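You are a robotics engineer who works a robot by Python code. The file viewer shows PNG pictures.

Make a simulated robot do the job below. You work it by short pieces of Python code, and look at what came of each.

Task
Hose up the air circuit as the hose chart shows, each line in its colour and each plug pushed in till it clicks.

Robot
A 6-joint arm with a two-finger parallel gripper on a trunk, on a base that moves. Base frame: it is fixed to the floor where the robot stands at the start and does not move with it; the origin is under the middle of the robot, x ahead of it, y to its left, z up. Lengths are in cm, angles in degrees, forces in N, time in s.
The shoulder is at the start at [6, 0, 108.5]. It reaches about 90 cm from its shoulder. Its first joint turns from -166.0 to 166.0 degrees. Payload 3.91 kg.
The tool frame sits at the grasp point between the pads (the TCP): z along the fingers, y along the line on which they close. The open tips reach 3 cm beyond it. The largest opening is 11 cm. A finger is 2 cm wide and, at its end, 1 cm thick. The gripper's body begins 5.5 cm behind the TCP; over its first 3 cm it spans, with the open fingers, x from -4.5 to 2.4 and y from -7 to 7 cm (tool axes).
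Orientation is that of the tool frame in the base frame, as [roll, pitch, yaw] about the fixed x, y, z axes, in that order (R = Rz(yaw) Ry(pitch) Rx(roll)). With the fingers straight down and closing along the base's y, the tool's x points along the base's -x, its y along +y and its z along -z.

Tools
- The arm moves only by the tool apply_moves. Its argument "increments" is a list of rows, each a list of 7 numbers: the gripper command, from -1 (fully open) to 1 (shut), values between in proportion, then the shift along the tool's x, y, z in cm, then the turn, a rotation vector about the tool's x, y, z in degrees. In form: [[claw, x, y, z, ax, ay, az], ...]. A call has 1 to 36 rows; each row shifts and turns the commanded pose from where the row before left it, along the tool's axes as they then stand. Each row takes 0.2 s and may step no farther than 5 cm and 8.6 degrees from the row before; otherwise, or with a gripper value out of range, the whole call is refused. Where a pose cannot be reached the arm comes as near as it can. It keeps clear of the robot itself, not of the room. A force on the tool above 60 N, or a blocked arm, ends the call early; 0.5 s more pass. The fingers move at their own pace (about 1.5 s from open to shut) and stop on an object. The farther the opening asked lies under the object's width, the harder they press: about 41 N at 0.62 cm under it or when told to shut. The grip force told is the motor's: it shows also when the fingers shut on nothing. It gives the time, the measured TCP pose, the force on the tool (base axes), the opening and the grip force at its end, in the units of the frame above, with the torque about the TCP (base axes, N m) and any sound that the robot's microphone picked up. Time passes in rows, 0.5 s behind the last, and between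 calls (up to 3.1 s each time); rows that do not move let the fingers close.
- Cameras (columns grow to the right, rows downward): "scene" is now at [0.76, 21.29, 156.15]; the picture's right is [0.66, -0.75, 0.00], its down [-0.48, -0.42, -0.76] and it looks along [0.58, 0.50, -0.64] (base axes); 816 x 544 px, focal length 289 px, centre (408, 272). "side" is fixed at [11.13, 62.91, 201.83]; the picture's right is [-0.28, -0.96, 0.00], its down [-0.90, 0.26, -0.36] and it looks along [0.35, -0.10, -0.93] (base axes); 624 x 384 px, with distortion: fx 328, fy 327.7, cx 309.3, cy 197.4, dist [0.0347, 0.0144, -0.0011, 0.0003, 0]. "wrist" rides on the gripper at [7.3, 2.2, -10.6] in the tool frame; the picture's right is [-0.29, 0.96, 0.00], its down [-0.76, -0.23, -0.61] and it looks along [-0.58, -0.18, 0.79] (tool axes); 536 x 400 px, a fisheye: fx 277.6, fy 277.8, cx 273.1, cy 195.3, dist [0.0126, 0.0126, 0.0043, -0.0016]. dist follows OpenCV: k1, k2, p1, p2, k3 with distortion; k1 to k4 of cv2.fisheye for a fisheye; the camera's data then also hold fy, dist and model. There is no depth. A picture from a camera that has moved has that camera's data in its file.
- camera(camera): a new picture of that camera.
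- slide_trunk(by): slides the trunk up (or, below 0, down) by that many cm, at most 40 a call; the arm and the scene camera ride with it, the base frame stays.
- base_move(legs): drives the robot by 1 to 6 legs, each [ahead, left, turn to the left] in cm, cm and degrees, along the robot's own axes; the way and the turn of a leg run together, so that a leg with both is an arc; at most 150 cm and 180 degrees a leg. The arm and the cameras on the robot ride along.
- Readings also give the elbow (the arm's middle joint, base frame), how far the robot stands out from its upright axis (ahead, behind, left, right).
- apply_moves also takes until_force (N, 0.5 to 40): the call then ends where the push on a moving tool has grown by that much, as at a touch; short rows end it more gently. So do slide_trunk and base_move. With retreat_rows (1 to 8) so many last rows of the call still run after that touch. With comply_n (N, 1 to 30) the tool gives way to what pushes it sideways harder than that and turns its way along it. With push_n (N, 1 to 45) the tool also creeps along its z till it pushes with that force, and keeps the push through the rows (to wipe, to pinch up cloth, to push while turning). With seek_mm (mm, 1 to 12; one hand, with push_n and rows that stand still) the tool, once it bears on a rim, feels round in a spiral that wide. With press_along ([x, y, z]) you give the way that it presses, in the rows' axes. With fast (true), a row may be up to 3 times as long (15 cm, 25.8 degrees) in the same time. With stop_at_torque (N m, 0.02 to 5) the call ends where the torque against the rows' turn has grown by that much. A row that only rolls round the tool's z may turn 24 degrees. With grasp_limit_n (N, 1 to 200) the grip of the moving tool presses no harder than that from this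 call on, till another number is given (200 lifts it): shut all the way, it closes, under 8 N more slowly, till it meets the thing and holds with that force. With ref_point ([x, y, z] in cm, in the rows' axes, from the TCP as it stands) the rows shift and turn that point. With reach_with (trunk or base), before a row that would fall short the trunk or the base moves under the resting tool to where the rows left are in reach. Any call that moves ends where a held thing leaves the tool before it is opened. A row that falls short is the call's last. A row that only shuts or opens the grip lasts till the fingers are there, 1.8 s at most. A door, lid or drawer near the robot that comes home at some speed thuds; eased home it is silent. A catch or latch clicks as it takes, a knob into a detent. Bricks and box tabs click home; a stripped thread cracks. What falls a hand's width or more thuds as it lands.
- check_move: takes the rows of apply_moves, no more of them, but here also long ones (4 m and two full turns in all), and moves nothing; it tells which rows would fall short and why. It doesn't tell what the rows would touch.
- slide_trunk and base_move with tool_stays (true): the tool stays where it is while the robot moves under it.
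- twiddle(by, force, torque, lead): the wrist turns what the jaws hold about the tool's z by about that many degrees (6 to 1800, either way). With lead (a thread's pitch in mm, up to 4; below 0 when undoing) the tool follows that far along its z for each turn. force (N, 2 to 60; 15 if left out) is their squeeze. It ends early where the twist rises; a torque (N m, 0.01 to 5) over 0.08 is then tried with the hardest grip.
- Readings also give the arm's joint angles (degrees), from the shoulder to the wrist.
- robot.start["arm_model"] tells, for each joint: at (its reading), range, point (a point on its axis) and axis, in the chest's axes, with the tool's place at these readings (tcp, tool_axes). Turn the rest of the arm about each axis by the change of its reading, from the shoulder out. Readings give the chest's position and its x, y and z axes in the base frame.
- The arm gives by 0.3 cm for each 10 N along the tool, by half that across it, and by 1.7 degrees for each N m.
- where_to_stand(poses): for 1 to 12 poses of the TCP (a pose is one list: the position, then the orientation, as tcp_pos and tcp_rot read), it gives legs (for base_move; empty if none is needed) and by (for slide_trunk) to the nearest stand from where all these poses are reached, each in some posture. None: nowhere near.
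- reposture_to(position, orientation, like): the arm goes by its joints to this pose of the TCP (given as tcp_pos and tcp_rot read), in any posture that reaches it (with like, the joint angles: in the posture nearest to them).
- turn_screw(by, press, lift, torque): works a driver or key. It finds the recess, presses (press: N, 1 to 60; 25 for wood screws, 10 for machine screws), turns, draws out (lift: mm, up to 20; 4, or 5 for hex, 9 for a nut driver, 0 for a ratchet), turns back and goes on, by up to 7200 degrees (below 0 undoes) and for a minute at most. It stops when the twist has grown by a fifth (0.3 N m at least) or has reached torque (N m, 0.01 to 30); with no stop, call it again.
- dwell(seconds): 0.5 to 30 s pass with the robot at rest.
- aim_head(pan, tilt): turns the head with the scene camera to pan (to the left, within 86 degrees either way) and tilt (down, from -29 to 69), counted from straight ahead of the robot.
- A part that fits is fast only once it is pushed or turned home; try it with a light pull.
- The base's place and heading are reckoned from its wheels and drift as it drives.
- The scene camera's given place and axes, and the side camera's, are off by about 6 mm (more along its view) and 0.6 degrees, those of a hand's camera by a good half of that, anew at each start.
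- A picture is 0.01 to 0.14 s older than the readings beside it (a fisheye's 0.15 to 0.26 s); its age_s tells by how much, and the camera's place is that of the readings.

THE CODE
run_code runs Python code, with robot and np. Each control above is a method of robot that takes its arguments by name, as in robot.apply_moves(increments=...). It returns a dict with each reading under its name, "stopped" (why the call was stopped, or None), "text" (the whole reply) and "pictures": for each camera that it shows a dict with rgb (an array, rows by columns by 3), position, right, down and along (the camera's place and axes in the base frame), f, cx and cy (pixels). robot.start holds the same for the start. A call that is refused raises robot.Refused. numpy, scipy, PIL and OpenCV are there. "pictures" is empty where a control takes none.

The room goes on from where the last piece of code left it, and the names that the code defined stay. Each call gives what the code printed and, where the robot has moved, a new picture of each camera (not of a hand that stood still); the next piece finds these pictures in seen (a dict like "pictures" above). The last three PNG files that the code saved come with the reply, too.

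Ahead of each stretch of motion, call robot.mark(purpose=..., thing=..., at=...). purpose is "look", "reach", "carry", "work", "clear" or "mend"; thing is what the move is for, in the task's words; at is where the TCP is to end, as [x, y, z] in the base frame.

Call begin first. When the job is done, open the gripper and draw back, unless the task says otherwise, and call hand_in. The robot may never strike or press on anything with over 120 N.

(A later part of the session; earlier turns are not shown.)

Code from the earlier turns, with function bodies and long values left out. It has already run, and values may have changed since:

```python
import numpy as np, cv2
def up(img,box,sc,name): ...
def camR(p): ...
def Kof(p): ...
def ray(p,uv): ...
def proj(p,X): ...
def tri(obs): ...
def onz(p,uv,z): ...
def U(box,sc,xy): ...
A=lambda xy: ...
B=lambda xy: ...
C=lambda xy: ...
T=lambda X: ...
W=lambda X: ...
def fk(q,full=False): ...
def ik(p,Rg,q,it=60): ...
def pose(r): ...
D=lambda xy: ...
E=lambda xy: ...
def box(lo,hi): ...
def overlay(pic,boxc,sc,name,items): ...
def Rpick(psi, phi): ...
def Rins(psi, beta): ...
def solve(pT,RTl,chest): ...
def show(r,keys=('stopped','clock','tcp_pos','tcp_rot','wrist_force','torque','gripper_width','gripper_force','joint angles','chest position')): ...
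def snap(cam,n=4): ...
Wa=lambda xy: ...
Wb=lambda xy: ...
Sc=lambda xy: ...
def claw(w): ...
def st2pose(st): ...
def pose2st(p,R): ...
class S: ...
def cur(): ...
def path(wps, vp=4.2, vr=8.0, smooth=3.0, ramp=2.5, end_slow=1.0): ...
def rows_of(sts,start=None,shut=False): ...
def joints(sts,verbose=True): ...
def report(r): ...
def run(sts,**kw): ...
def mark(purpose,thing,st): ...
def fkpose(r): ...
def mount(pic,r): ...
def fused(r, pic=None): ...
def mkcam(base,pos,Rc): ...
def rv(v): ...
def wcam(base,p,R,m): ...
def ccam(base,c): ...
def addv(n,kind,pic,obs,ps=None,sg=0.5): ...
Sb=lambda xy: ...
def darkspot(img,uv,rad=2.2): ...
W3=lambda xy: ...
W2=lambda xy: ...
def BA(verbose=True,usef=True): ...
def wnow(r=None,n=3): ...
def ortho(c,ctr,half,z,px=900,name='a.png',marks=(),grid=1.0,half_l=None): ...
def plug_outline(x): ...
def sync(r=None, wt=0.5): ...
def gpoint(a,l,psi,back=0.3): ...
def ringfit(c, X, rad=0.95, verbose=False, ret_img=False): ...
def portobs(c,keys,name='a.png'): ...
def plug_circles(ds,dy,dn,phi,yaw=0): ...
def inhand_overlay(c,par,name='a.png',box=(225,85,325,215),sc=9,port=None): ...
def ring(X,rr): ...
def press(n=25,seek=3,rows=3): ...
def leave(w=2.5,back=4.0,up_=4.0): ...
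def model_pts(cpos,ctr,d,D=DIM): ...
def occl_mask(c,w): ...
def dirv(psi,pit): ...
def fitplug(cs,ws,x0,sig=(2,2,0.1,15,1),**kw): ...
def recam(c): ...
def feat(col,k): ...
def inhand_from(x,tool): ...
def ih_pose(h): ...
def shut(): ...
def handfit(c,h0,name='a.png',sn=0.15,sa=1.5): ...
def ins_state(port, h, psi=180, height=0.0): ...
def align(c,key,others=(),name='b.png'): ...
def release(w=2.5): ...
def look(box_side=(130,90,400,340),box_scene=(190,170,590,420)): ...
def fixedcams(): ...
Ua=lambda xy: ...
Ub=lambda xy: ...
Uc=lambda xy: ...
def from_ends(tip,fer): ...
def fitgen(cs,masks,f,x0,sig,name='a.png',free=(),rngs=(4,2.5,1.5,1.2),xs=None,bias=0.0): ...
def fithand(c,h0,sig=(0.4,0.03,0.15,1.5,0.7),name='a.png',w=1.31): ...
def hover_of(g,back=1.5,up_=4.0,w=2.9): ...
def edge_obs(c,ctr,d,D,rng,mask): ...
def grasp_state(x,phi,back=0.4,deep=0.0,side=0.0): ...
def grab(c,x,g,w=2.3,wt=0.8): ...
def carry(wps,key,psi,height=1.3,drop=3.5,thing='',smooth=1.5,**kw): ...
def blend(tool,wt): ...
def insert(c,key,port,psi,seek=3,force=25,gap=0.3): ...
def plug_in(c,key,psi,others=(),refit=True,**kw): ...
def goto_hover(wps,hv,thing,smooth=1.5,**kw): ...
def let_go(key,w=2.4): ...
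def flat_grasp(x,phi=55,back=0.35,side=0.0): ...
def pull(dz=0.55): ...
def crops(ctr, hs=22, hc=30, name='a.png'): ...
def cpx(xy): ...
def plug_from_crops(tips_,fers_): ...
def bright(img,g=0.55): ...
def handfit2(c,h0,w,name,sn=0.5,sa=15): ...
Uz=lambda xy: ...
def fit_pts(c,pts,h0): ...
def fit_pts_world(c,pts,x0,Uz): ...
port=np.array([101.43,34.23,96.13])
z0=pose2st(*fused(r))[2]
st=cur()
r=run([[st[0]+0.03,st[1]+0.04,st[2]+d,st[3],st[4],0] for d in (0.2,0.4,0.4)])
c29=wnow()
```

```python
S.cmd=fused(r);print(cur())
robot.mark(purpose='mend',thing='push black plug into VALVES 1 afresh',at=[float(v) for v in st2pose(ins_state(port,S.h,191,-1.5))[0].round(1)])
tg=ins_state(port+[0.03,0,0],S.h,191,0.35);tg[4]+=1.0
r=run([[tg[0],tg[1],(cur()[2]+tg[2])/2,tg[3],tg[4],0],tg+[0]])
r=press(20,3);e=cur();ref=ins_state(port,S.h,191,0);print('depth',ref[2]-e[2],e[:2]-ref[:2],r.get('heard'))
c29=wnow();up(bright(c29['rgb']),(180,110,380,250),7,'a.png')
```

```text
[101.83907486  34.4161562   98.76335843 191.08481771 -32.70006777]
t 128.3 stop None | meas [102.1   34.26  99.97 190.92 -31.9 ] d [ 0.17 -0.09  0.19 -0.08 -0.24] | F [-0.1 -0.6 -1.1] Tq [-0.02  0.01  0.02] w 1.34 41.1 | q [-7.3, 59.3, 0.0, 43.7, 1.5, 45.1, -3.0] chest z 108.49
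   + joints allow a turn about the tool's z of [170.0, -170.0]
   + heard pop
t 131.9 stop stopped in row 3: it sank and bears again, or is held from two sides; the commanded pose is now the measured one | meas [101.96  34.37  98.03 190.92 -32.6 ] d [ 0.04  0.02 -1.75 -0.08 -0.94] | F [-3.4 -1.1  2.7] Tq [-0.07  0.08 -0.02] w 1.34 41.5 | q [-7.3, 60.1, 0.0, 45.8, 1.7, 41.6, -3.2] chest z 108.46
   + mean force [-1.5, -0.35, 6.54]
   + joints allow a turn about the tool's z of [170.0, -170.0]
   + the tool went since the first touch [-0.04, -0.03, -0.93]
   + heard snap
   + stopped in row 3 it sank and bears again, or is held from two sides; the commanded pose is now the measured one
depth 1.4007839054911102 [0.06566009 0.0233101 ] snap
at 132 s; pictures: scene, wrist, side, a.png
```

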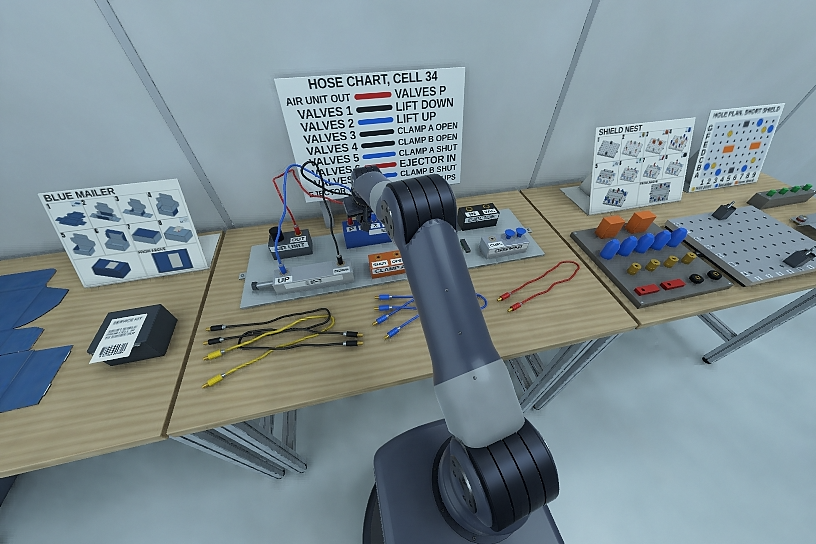

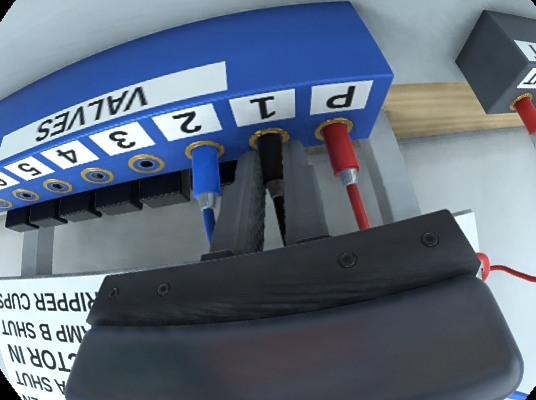

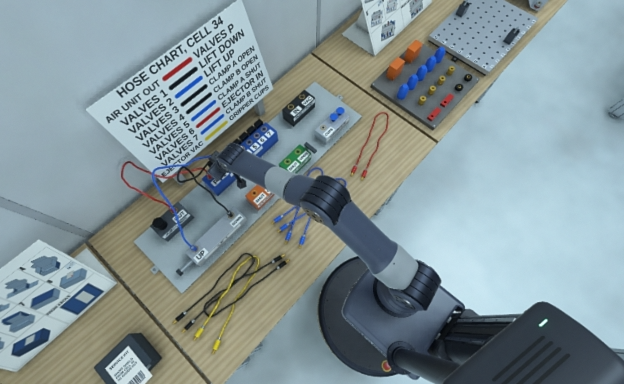

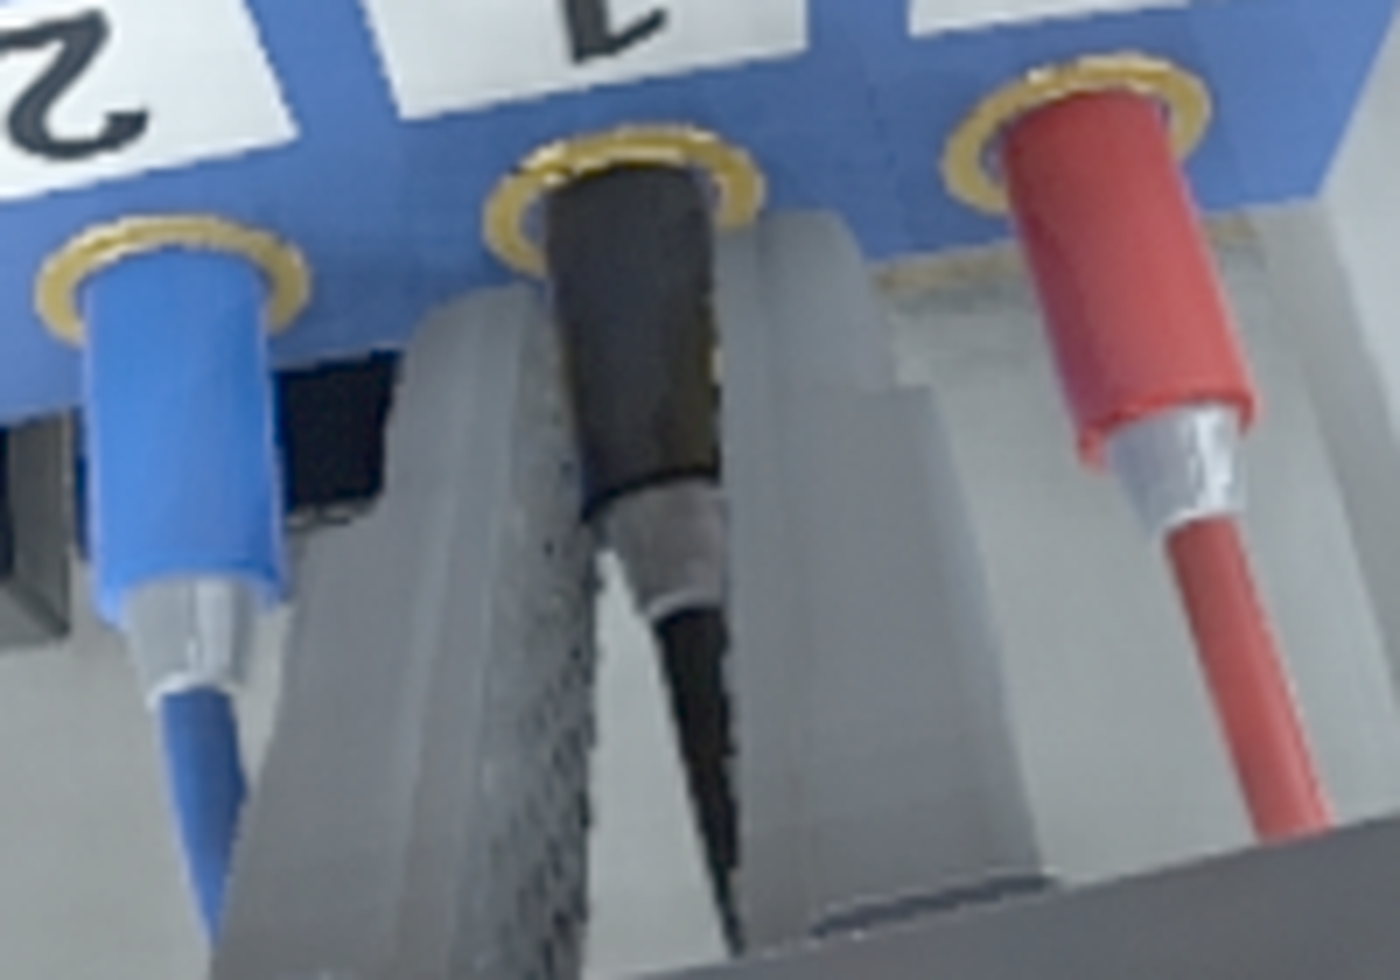

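```python
def pull(dz=0.4):
    st=cur();z0=st[2]
    r=run([[st[0],st[1],z0+d,st[3],st[4],0] for d in (dz*.5,dz)])
    S.rose=pose2st(*fused(r))[2]-z0;print('PULL rose',round(S.rose,2),'Fz',r['wrist_force'][2]);return r
mark('work','light pull on plug in VALVES 1',cur());r=pull()
assert S.rose<0.2
let_go('1',2.2)
x0=np.array([75.0,76.0,88.8,88,0]);g=flat_grasp(x0);hv=hover_of(g,2.0,4.0)
r=goto_hover([leave(2.2,4.5,3),[86,30,105,188,-28,2.6],[72,40,106,165,-5,2.9],[71,66,100,105,42,2.9]],hv,'second black hose, first plug')
c30=wnow();up(c30['rgb'],(0,0,536,330),2.7,'b.png')
x=fitplug([c30],[2.9],x0,(0.6,0.6,0.03,8,0.3),bias=0.3)
S.side=snap('side');S.scene=snap('scene');up(S.scene['rgb'],(250,140,450,300),7,'c.png')
```

```text
t 132.5 stop None | meas [101.97  34.37  98.02 190.93 -32.3 ] d [ 0.01 -0.01 -0.41  0.01  0.3 ] | F [-1.4 -0.4 -5.1] Tq [-0.02  0.12  0.01] w 1.34 40.8 | q [-7.3, 60.1, 0.0, 45.7, 1.9, 41.9, -3.4] chest z 108.48
   + joints allow a turn about the tool's z of [170.0, -170.0]
PULL rose -0.01 Fz -5.1
t 133.9 stop None | meas [101.96  34.35  98.06 191.03 -32.1 ] d [-0.   -0.03 -0.37  0.11  0.5 ] | F [ 0.  -0.4  0. ] Tq [0.02 0.03 0.02] w 2.26 0.0 | q [-7.3, 60.2, 0.0, 45.5, 1.9, 42.2, -3.4] chest z 108.5
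   + mean force [-0.26, 0.07, -0.65]
   + joints allow a turn about the tool's z of [170.0, -170.0]
n 23 qend [-34.  62.  64.  75.  42.  73.] min [-34.  27.  46.  -7.  38.  -3.] max [-6. 62. 82. 75. 80. 84.] maxstep [ 4.  7.  9. 10.  8. 11.] err 0.01
t 139.1 stop None | meas [75.14 73.77 92.52 87.84 55.2 ] d [ 0.23  0.12 -0.16 -0.16  0.2 ] | F [-0.2 -0.1 -0.1] Tq [-0.   -0.04  0.  ] w 2.84 0.0 | q [-34.0, 61.9, 0.0, 63.7, 75.4, 42.1, 72.7] chest z 108.49
   + joints allow a turn about the tool's z of [100.0, -240.0]
fit [74.862 76.019 88.798 91.163 -0.036  0.12 ] +- [0.016 0.037 0.03  0.787 0.294 0.176] pts [34]
at 139 s; pictures: scene, wrist, side, b.png, a.png, c.png
```

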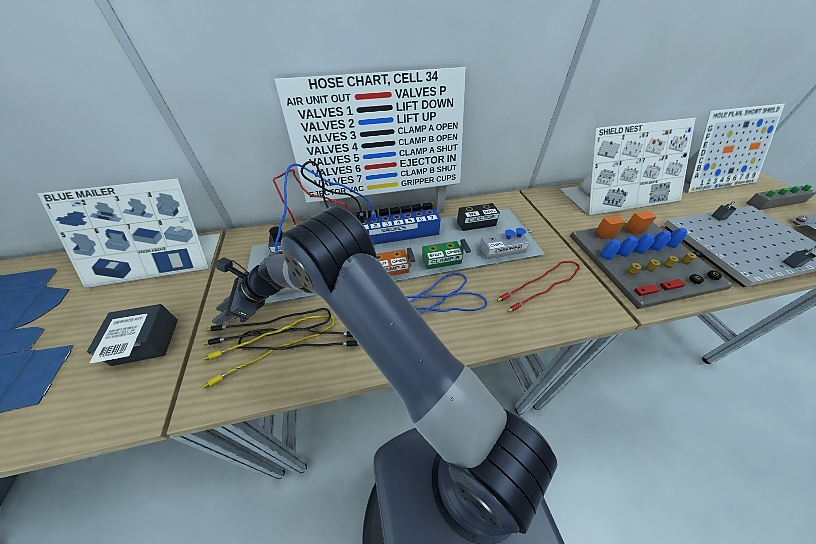

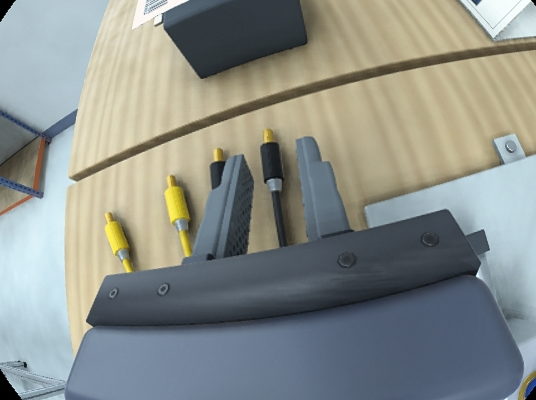

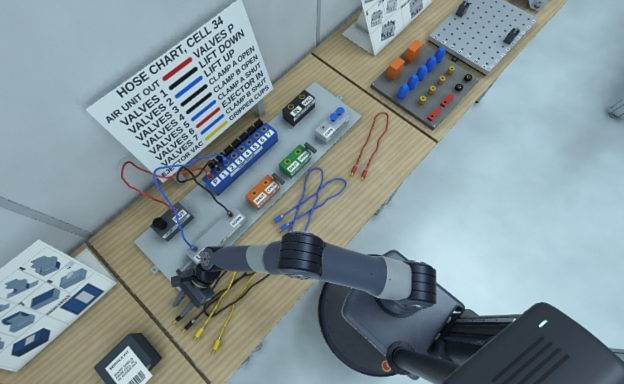

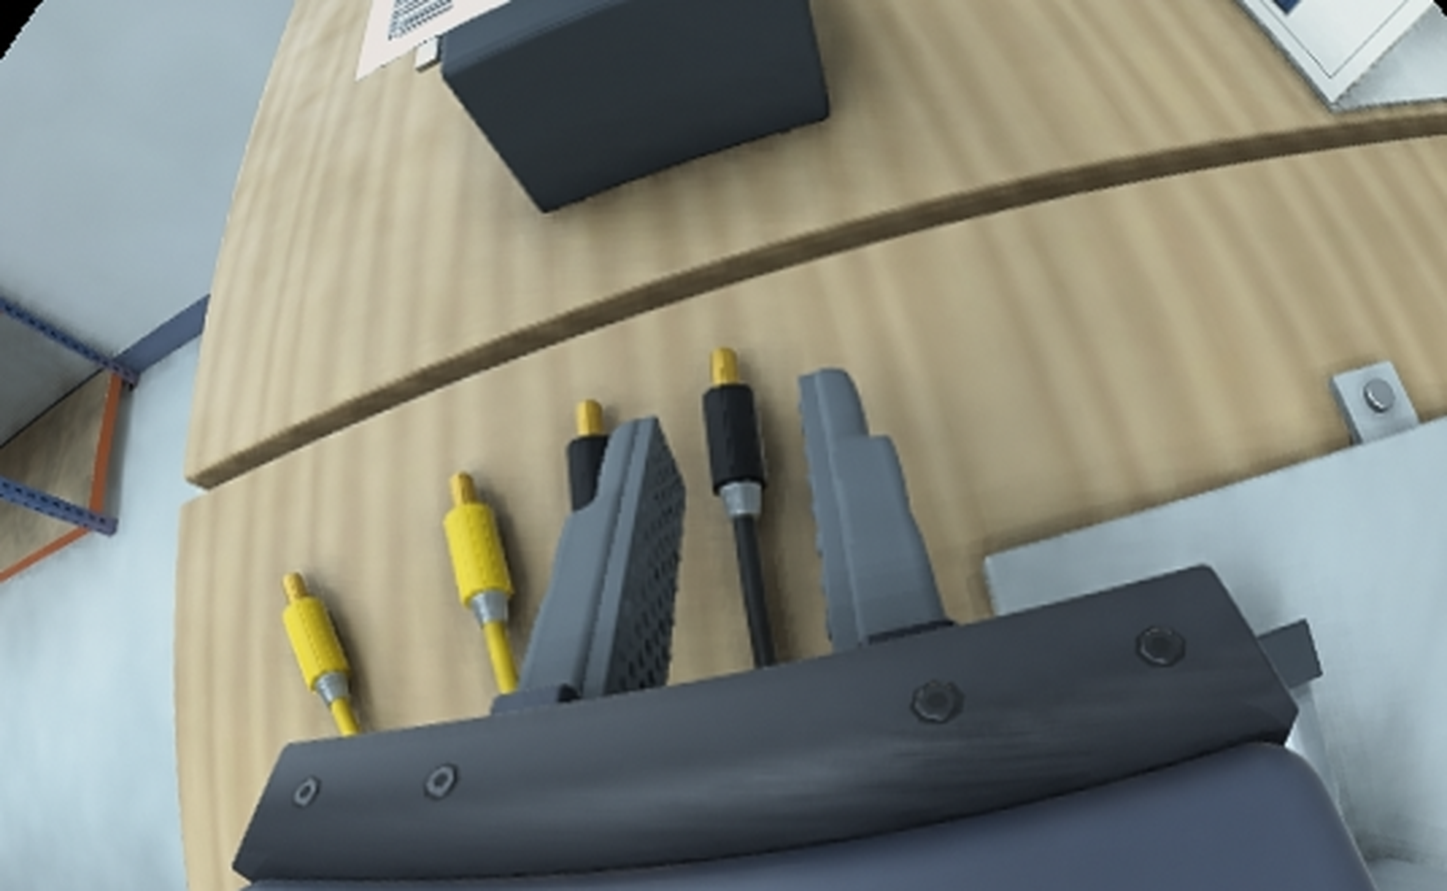

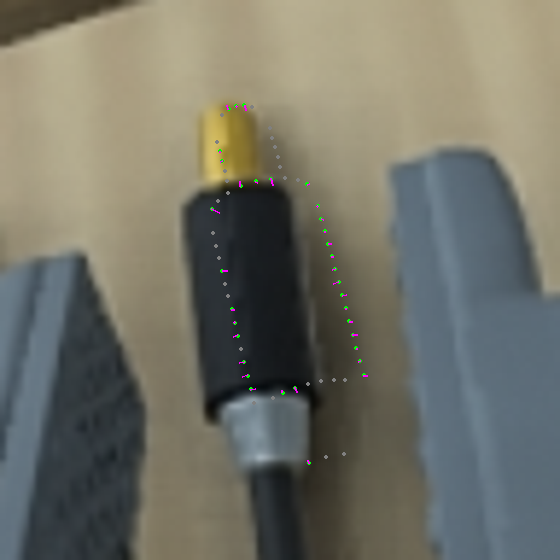

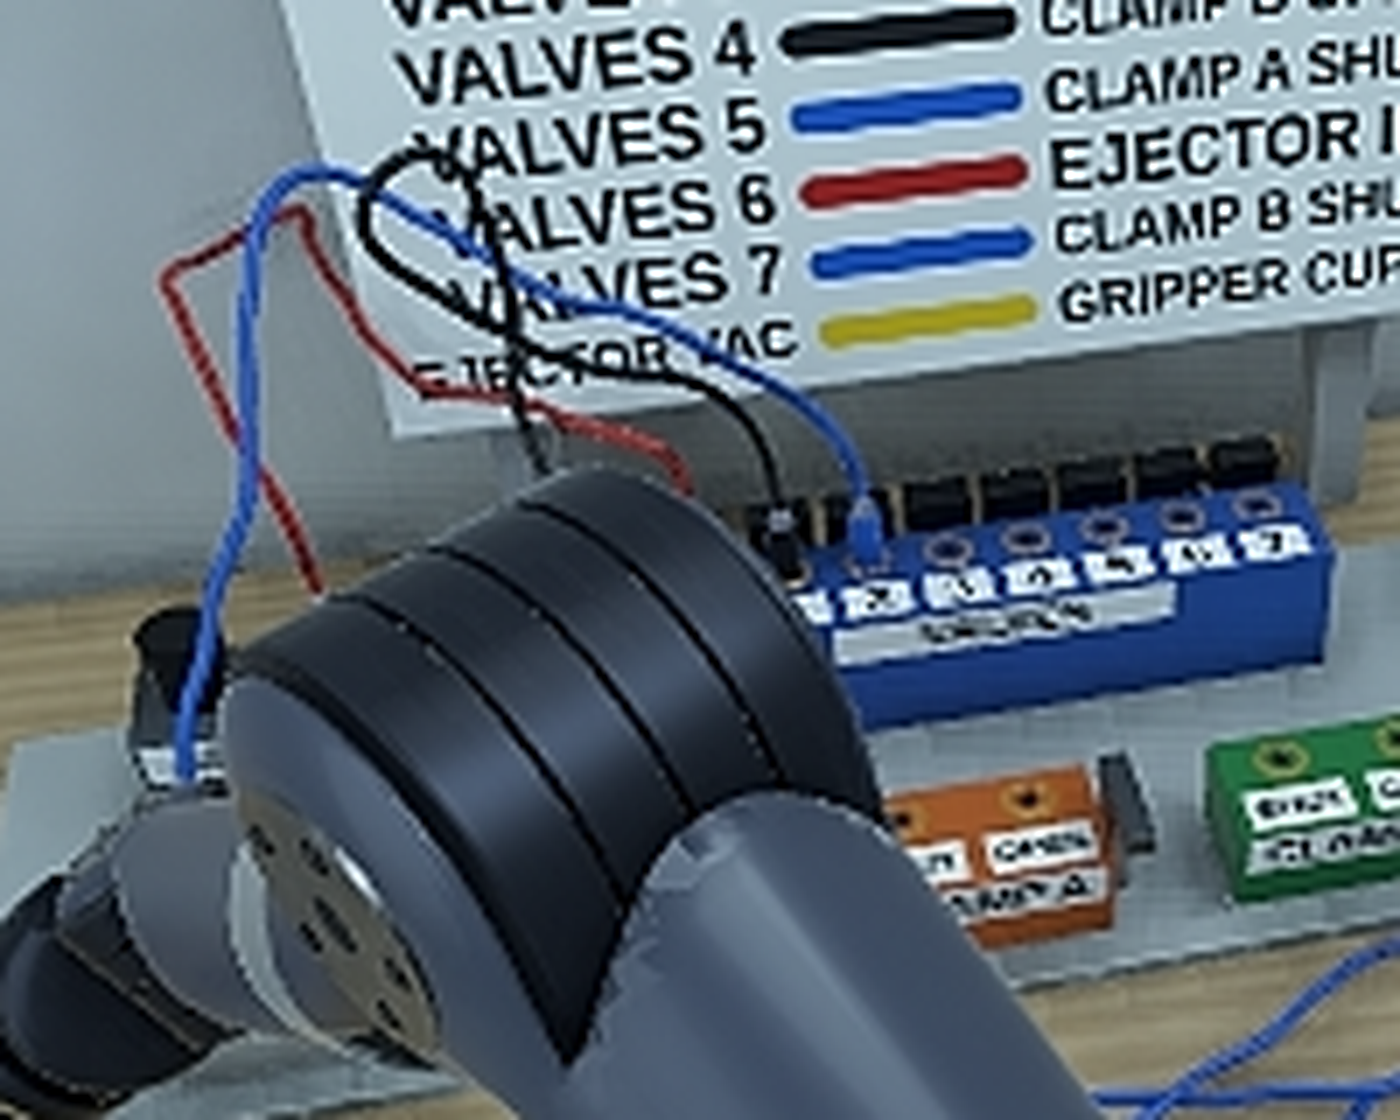

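```python
def fitplug(cs,ws,x0,sig=(2,2,0.1,15,1),**kw):
    kw.setdefault('rngs',(9,6,4,2.5,1.5,1.2))
    return fitgen(cs,[occl_mask(c,w) if w is not None else None for c,w in zip(cs,ws)],lambda x:(W(x[:3]),dirv(x[3],x[4])),x0,sig,**kw)
x=fitplug([c30],[2.9],[74.6,76,88.8,88,0],(0.6,0.6,0.03,8,0.3),bias=0.3)
```

```text
fit [74.384 76.1   88.799 85.2    0.12  -0.025] +- [0.009 0.017 0.029 0.347 0.271 0.079] pts [62]
at 139 s; pictures: a.png
```

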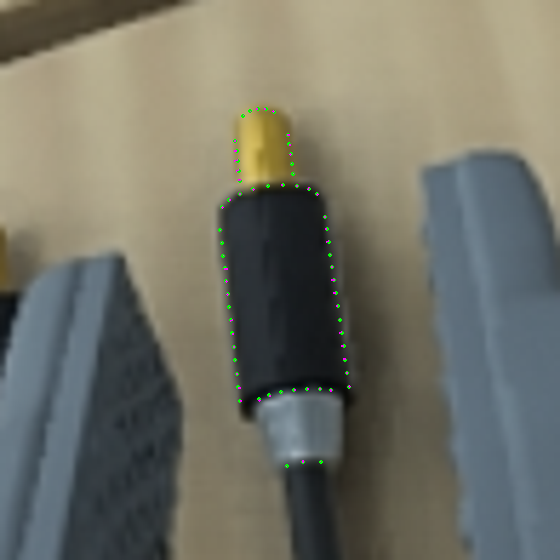

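```python
def grab_flat(c,x,g,w=2.3):
    blend(c['tool'],0.8);st=cur();g=list(g);g[3]+=360*round((st[3]-g[3])/360)
    zt=T(st2pose(g)[1][:,2]);v=np.array([0,0,1.])-0.5*zt;v/=np.linalg.norm(v)
    run(path([list(np.array(g[:3])+2.0*v)+[g[3],g[4],w],[g[0],g[1],g[2]+0.45,g[3],g[4],w]],smooth=0.5))
    r=run([[g[0],g[1],g[2]+d,g[3],g[4],w] for d in (0.25,0.1,-0.05,-0.2,-0.35,-0.5)],until_force=3);t1=fused(r);S.cmd=t1
    r=shut();t2=fused(r);S.cmd=((t1[0]+t2[0])/2,t2[1])
    S.h=inhand_from(x,S.cmd);print('h geom',S.h.round(2));return r
g=flat_grasp(x)
r=grab_flat(c30,x,g)
c31=wnow();S.h=handfit(c31,S.h,name='d.png',sn=0.1,sa=0.7)
assert 1.2<r['gripper_width']<1.45
st=cur()
sts=path([[st[0]-.5,st[1]-1,96,90,50,0],[70,58,111,120,25,0],[68,20,119,178,-15,0]],smooth=2.5,vp=3.6);joints(sts)
mark('carry','second black hose, draw it out of the pile',sts[-1])
r=run(sts)
c32=look((130,120,400,384),(170,140,520,430))
```

```text
t 140.1 stop None | meas [74.34 75.68 89.28 85.49 54.9 ] d [-0.01 -0.08  0.15  0.29 -0.1 ] | F [ 0.2 -1.   0. ] Tq [-0.01 -0.   -0.01] w 2.34 0.0 | q [-36.6, 65.4, 0.0, 63.1, 80.6, 37.6, 69.8] chest z 108.5
   + joints allow a turn about the tool's z of [100.0, -240.0]
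t 141.8 stop stopped in row 6: the force on the tool changed by as much as was asked; the commanded pose now lies on the row's line, as far along as the tool got | meas [74.24 75.74 88.68 85.38 55.1 ] d [-0.11 -0.01  0.5   0.18  0.1 ] | F [ 0.5 -0.7  0.9] Tq [-0.01  0.03 -0.01] w 2.33 0.1 | q [-36.5, 66.0, 0.0, 63.3, 81.6, 37.6, 68.6] chest z 108.49
   + joints allow a turn about the tool's z of [100.0, -240.0]
   + stopped in row 6 the force on the tool changed by as much as was asked; the commanded pose now lies on the row's line, as far along as the tool got
t 142.4 stop None | meas [74.41 75.68 88.65 85.35 55.1 ] d [ 0.17 -0.07 -0.03 -0.04 -0.  ] | F [ 0.2 -0.4  0.6] Tq [0.03 0.02 0.03] w 1.33 40.8 | q [-36.5, 66.2, 0.0, 63.0, 81.2, 37.6, 69.1] chest z 108.49
   + mean force [0.07, -0.74, 1.16]
   + joints allow a turn about the tool's z of [100.0, -240.0]
h geom [ 0.39  0.    0.13 54.98  0.  ]
fit [ 0.376 -0.045  0.177 54.57  -0.484 -0.016] +- [0.032 0.011 0.06  0.465 0.232 0.082] pts [42]
n 21 qend [ 6.  4. 88.  1. 73. -2.] min [-36.   4.  58.  -3.  38.  -2.] max [ 6. 66. 88. 81. 91. 93.] maxstep [ 6.  4.  4. 10.  7. 11.] err 0.0
t 147.8 stop None | meas [ 67.81  20.25 118.87 178.06 -15.1 ] d [-0.19  0.25 -0.13  0.06 -0.1 ] | F [-0.8  0.2 -0.8] Tq [-0.05  0.04 -0.01] w 1.33 40.3 | q [5.2, 3.7, 0.0, 88.0, 0.6, 73.2, -1.9] chest z 108.47
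   + joints allow a turn about the tool's z of [170.0, -170.0]
at 148 s; pictures: scene, wrist, side, a.png, b.png, c.png
```

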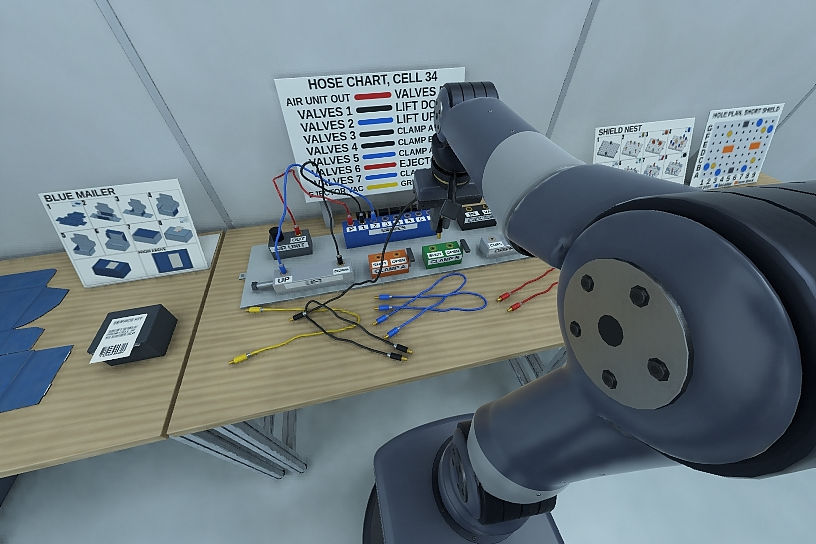

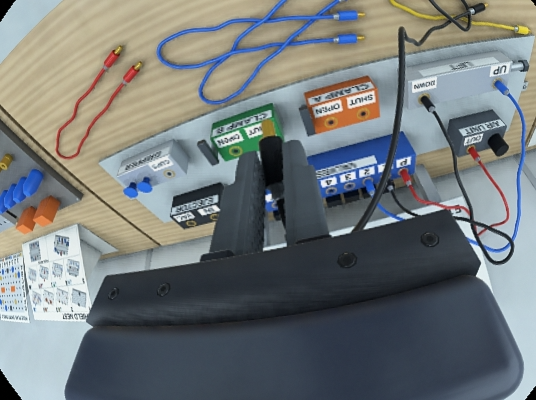

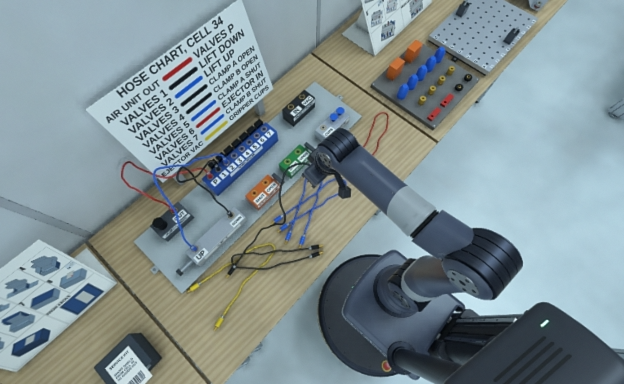

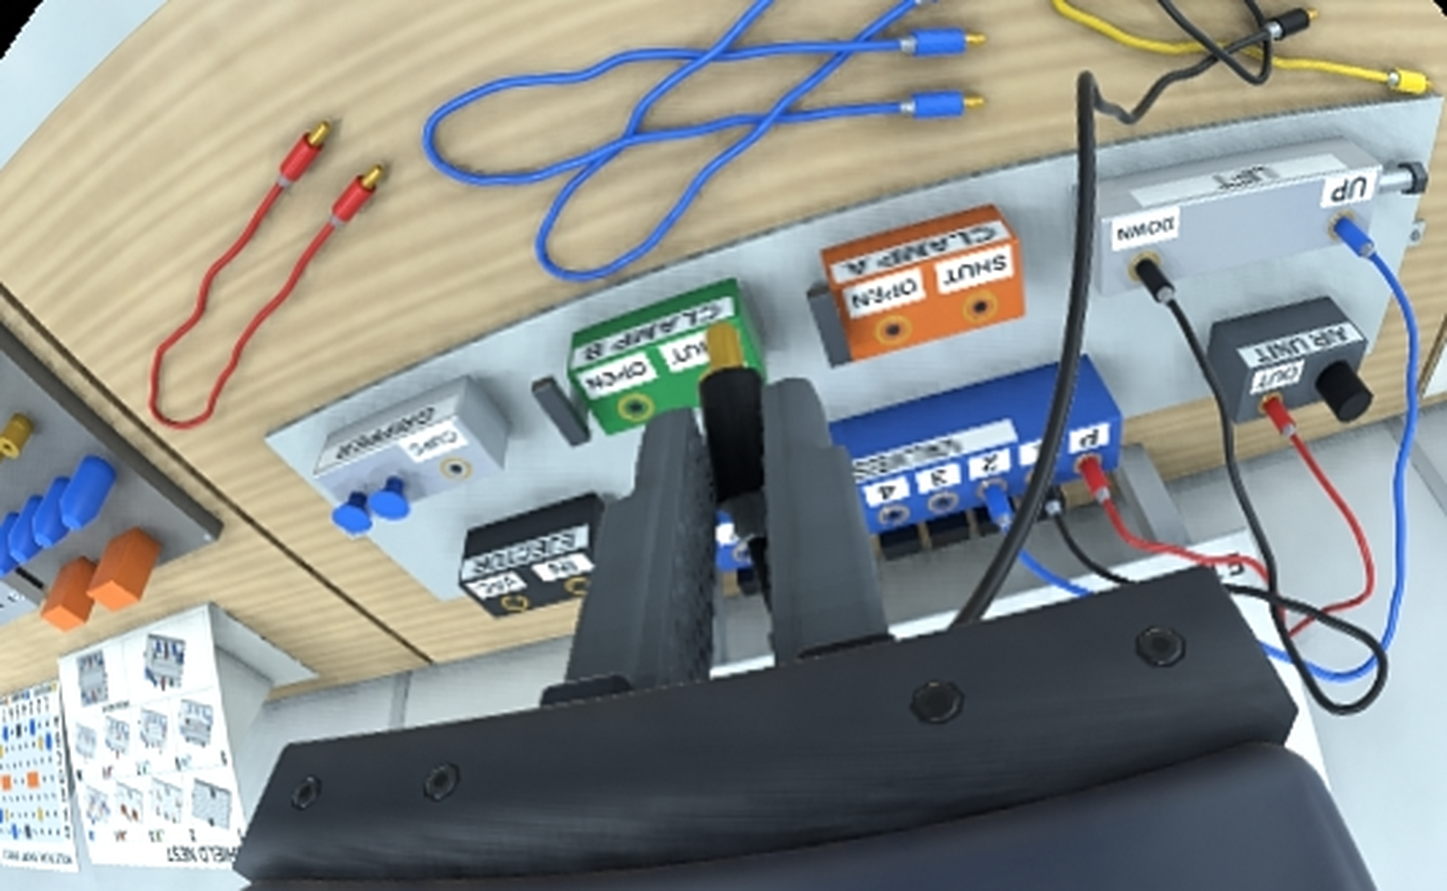

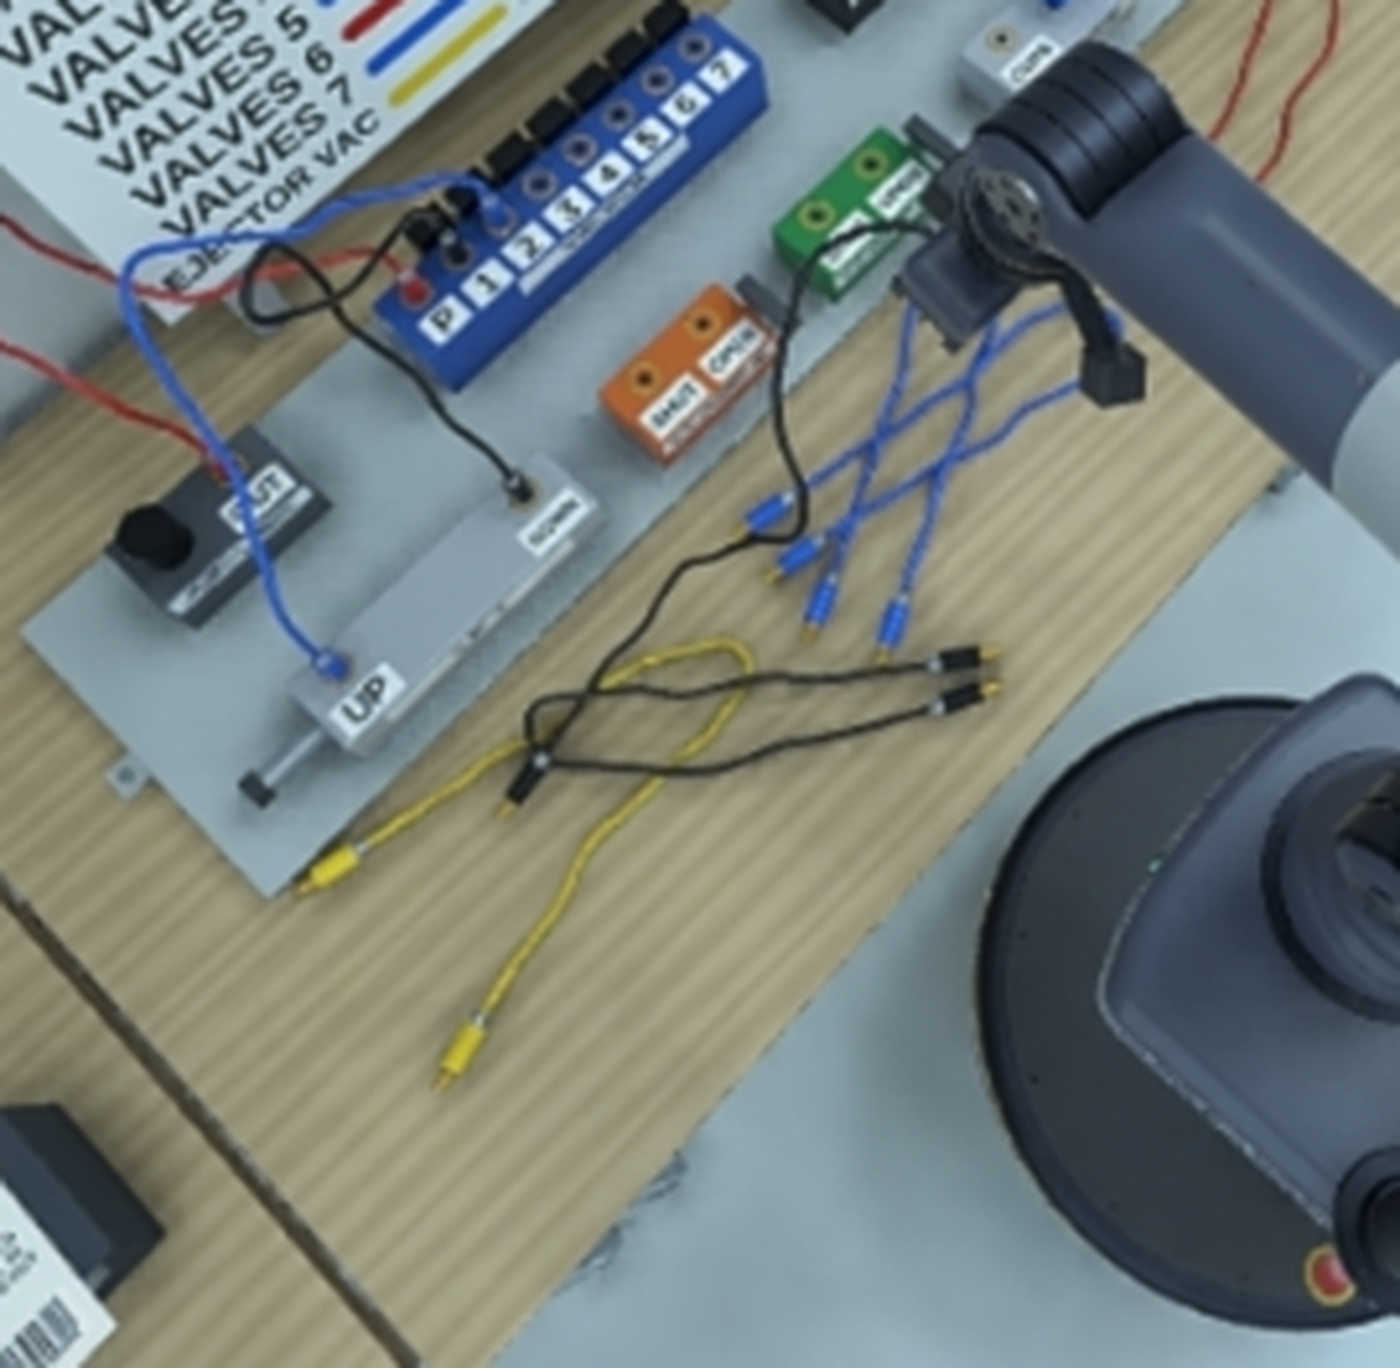

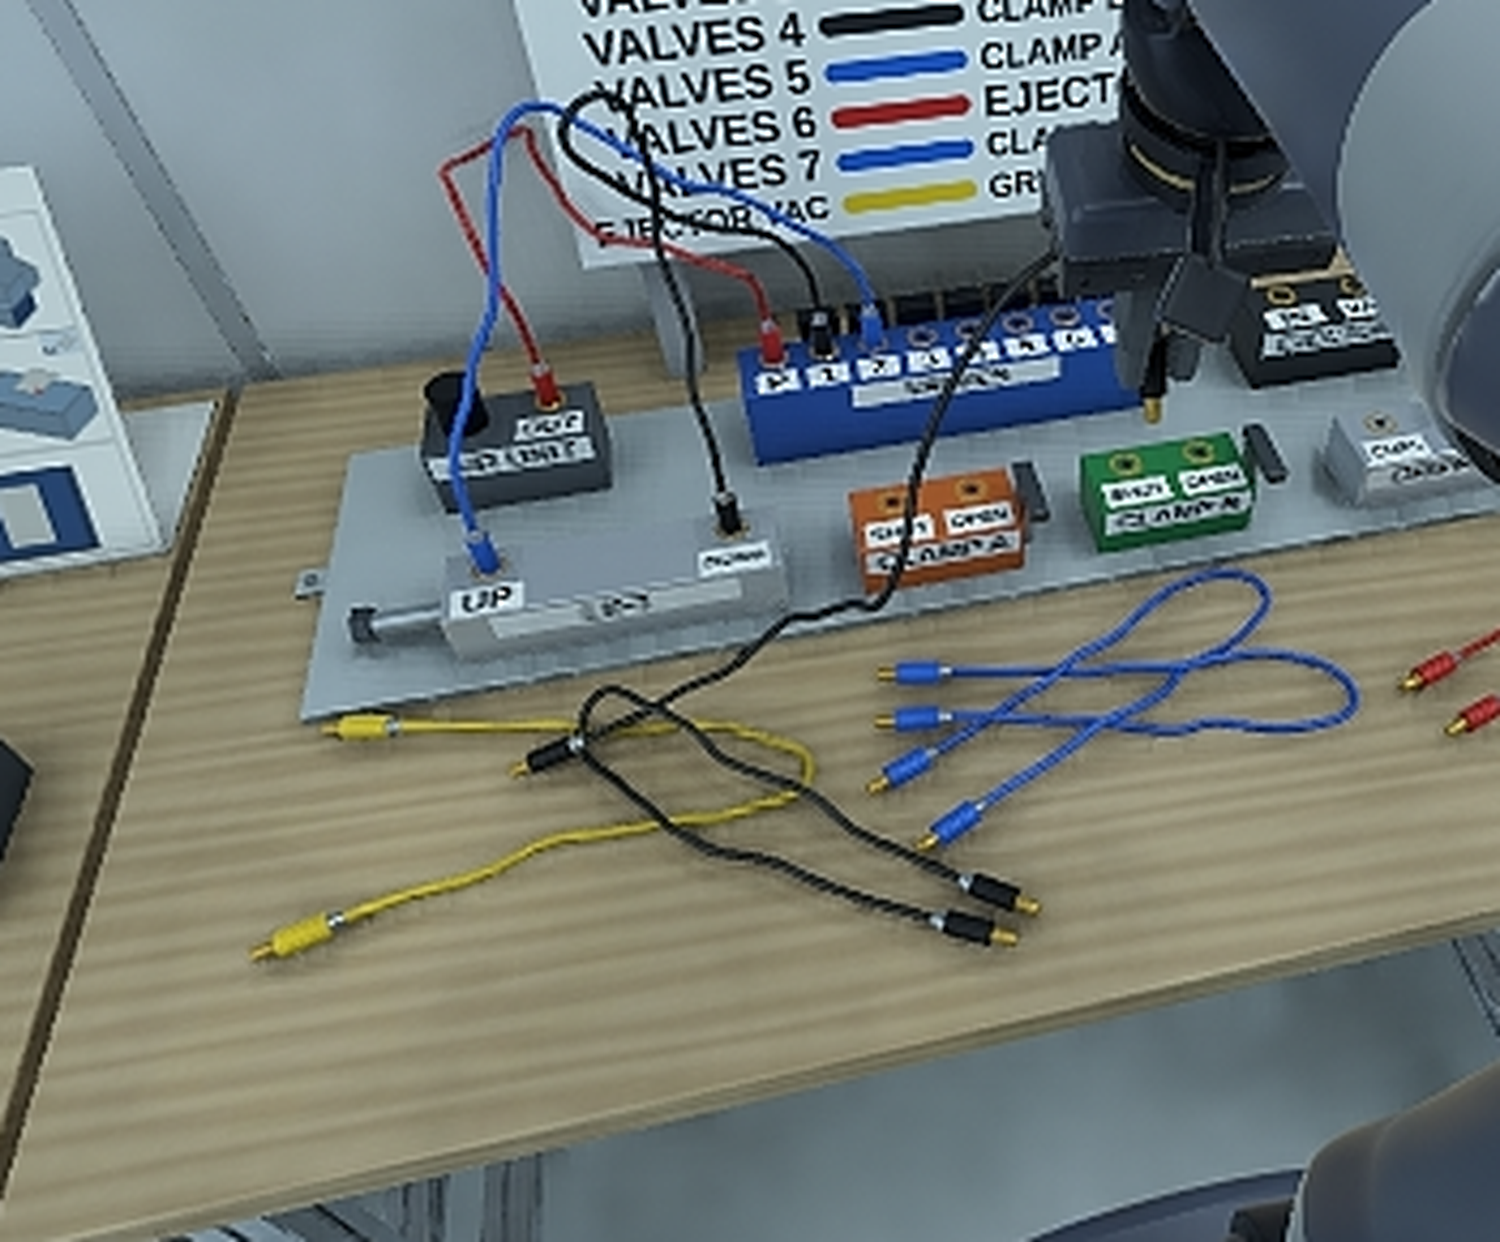

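```python
sts=path([[69,41,133,184,-25,0]],vp=3.4);joints(sts)
mark('carry','second black hose, lift its far plug out of the loop',sts[-1])
r=run(np.vstack([sts,sts[-1:]]))
c33=look((130,120,400,384),(170,100,520,430))
```

```text
n 10 qend [-29.   9.  61. -11.  87.  25.] min [-29.   3.  61. -11.  73.  -2.] max [ 5.  9. 88.  1. 87. 25.] maxstep [5. 2. 4. 2. 2. 4.] err 0.01
t 150.9 stop None | meas [ 69.    40.88 132.93 184.22 -24.9 ] d [-0.   -0.12 -0.07  0.22  0.1 ] | F [-0.9  0.1 -0.5] Tq [0.02 0.08 0.  ] w 1.33 41.0 | q [-28.6, 8.5, 0.0, 61.7, -10.5, 87.0, 24.4] chest z 108.47
   + joints allow a turn about the tool's z of [140.0, -190.0]
at 151 s; pictures: scene, wrist, side, a.png, b.png, c.png
```

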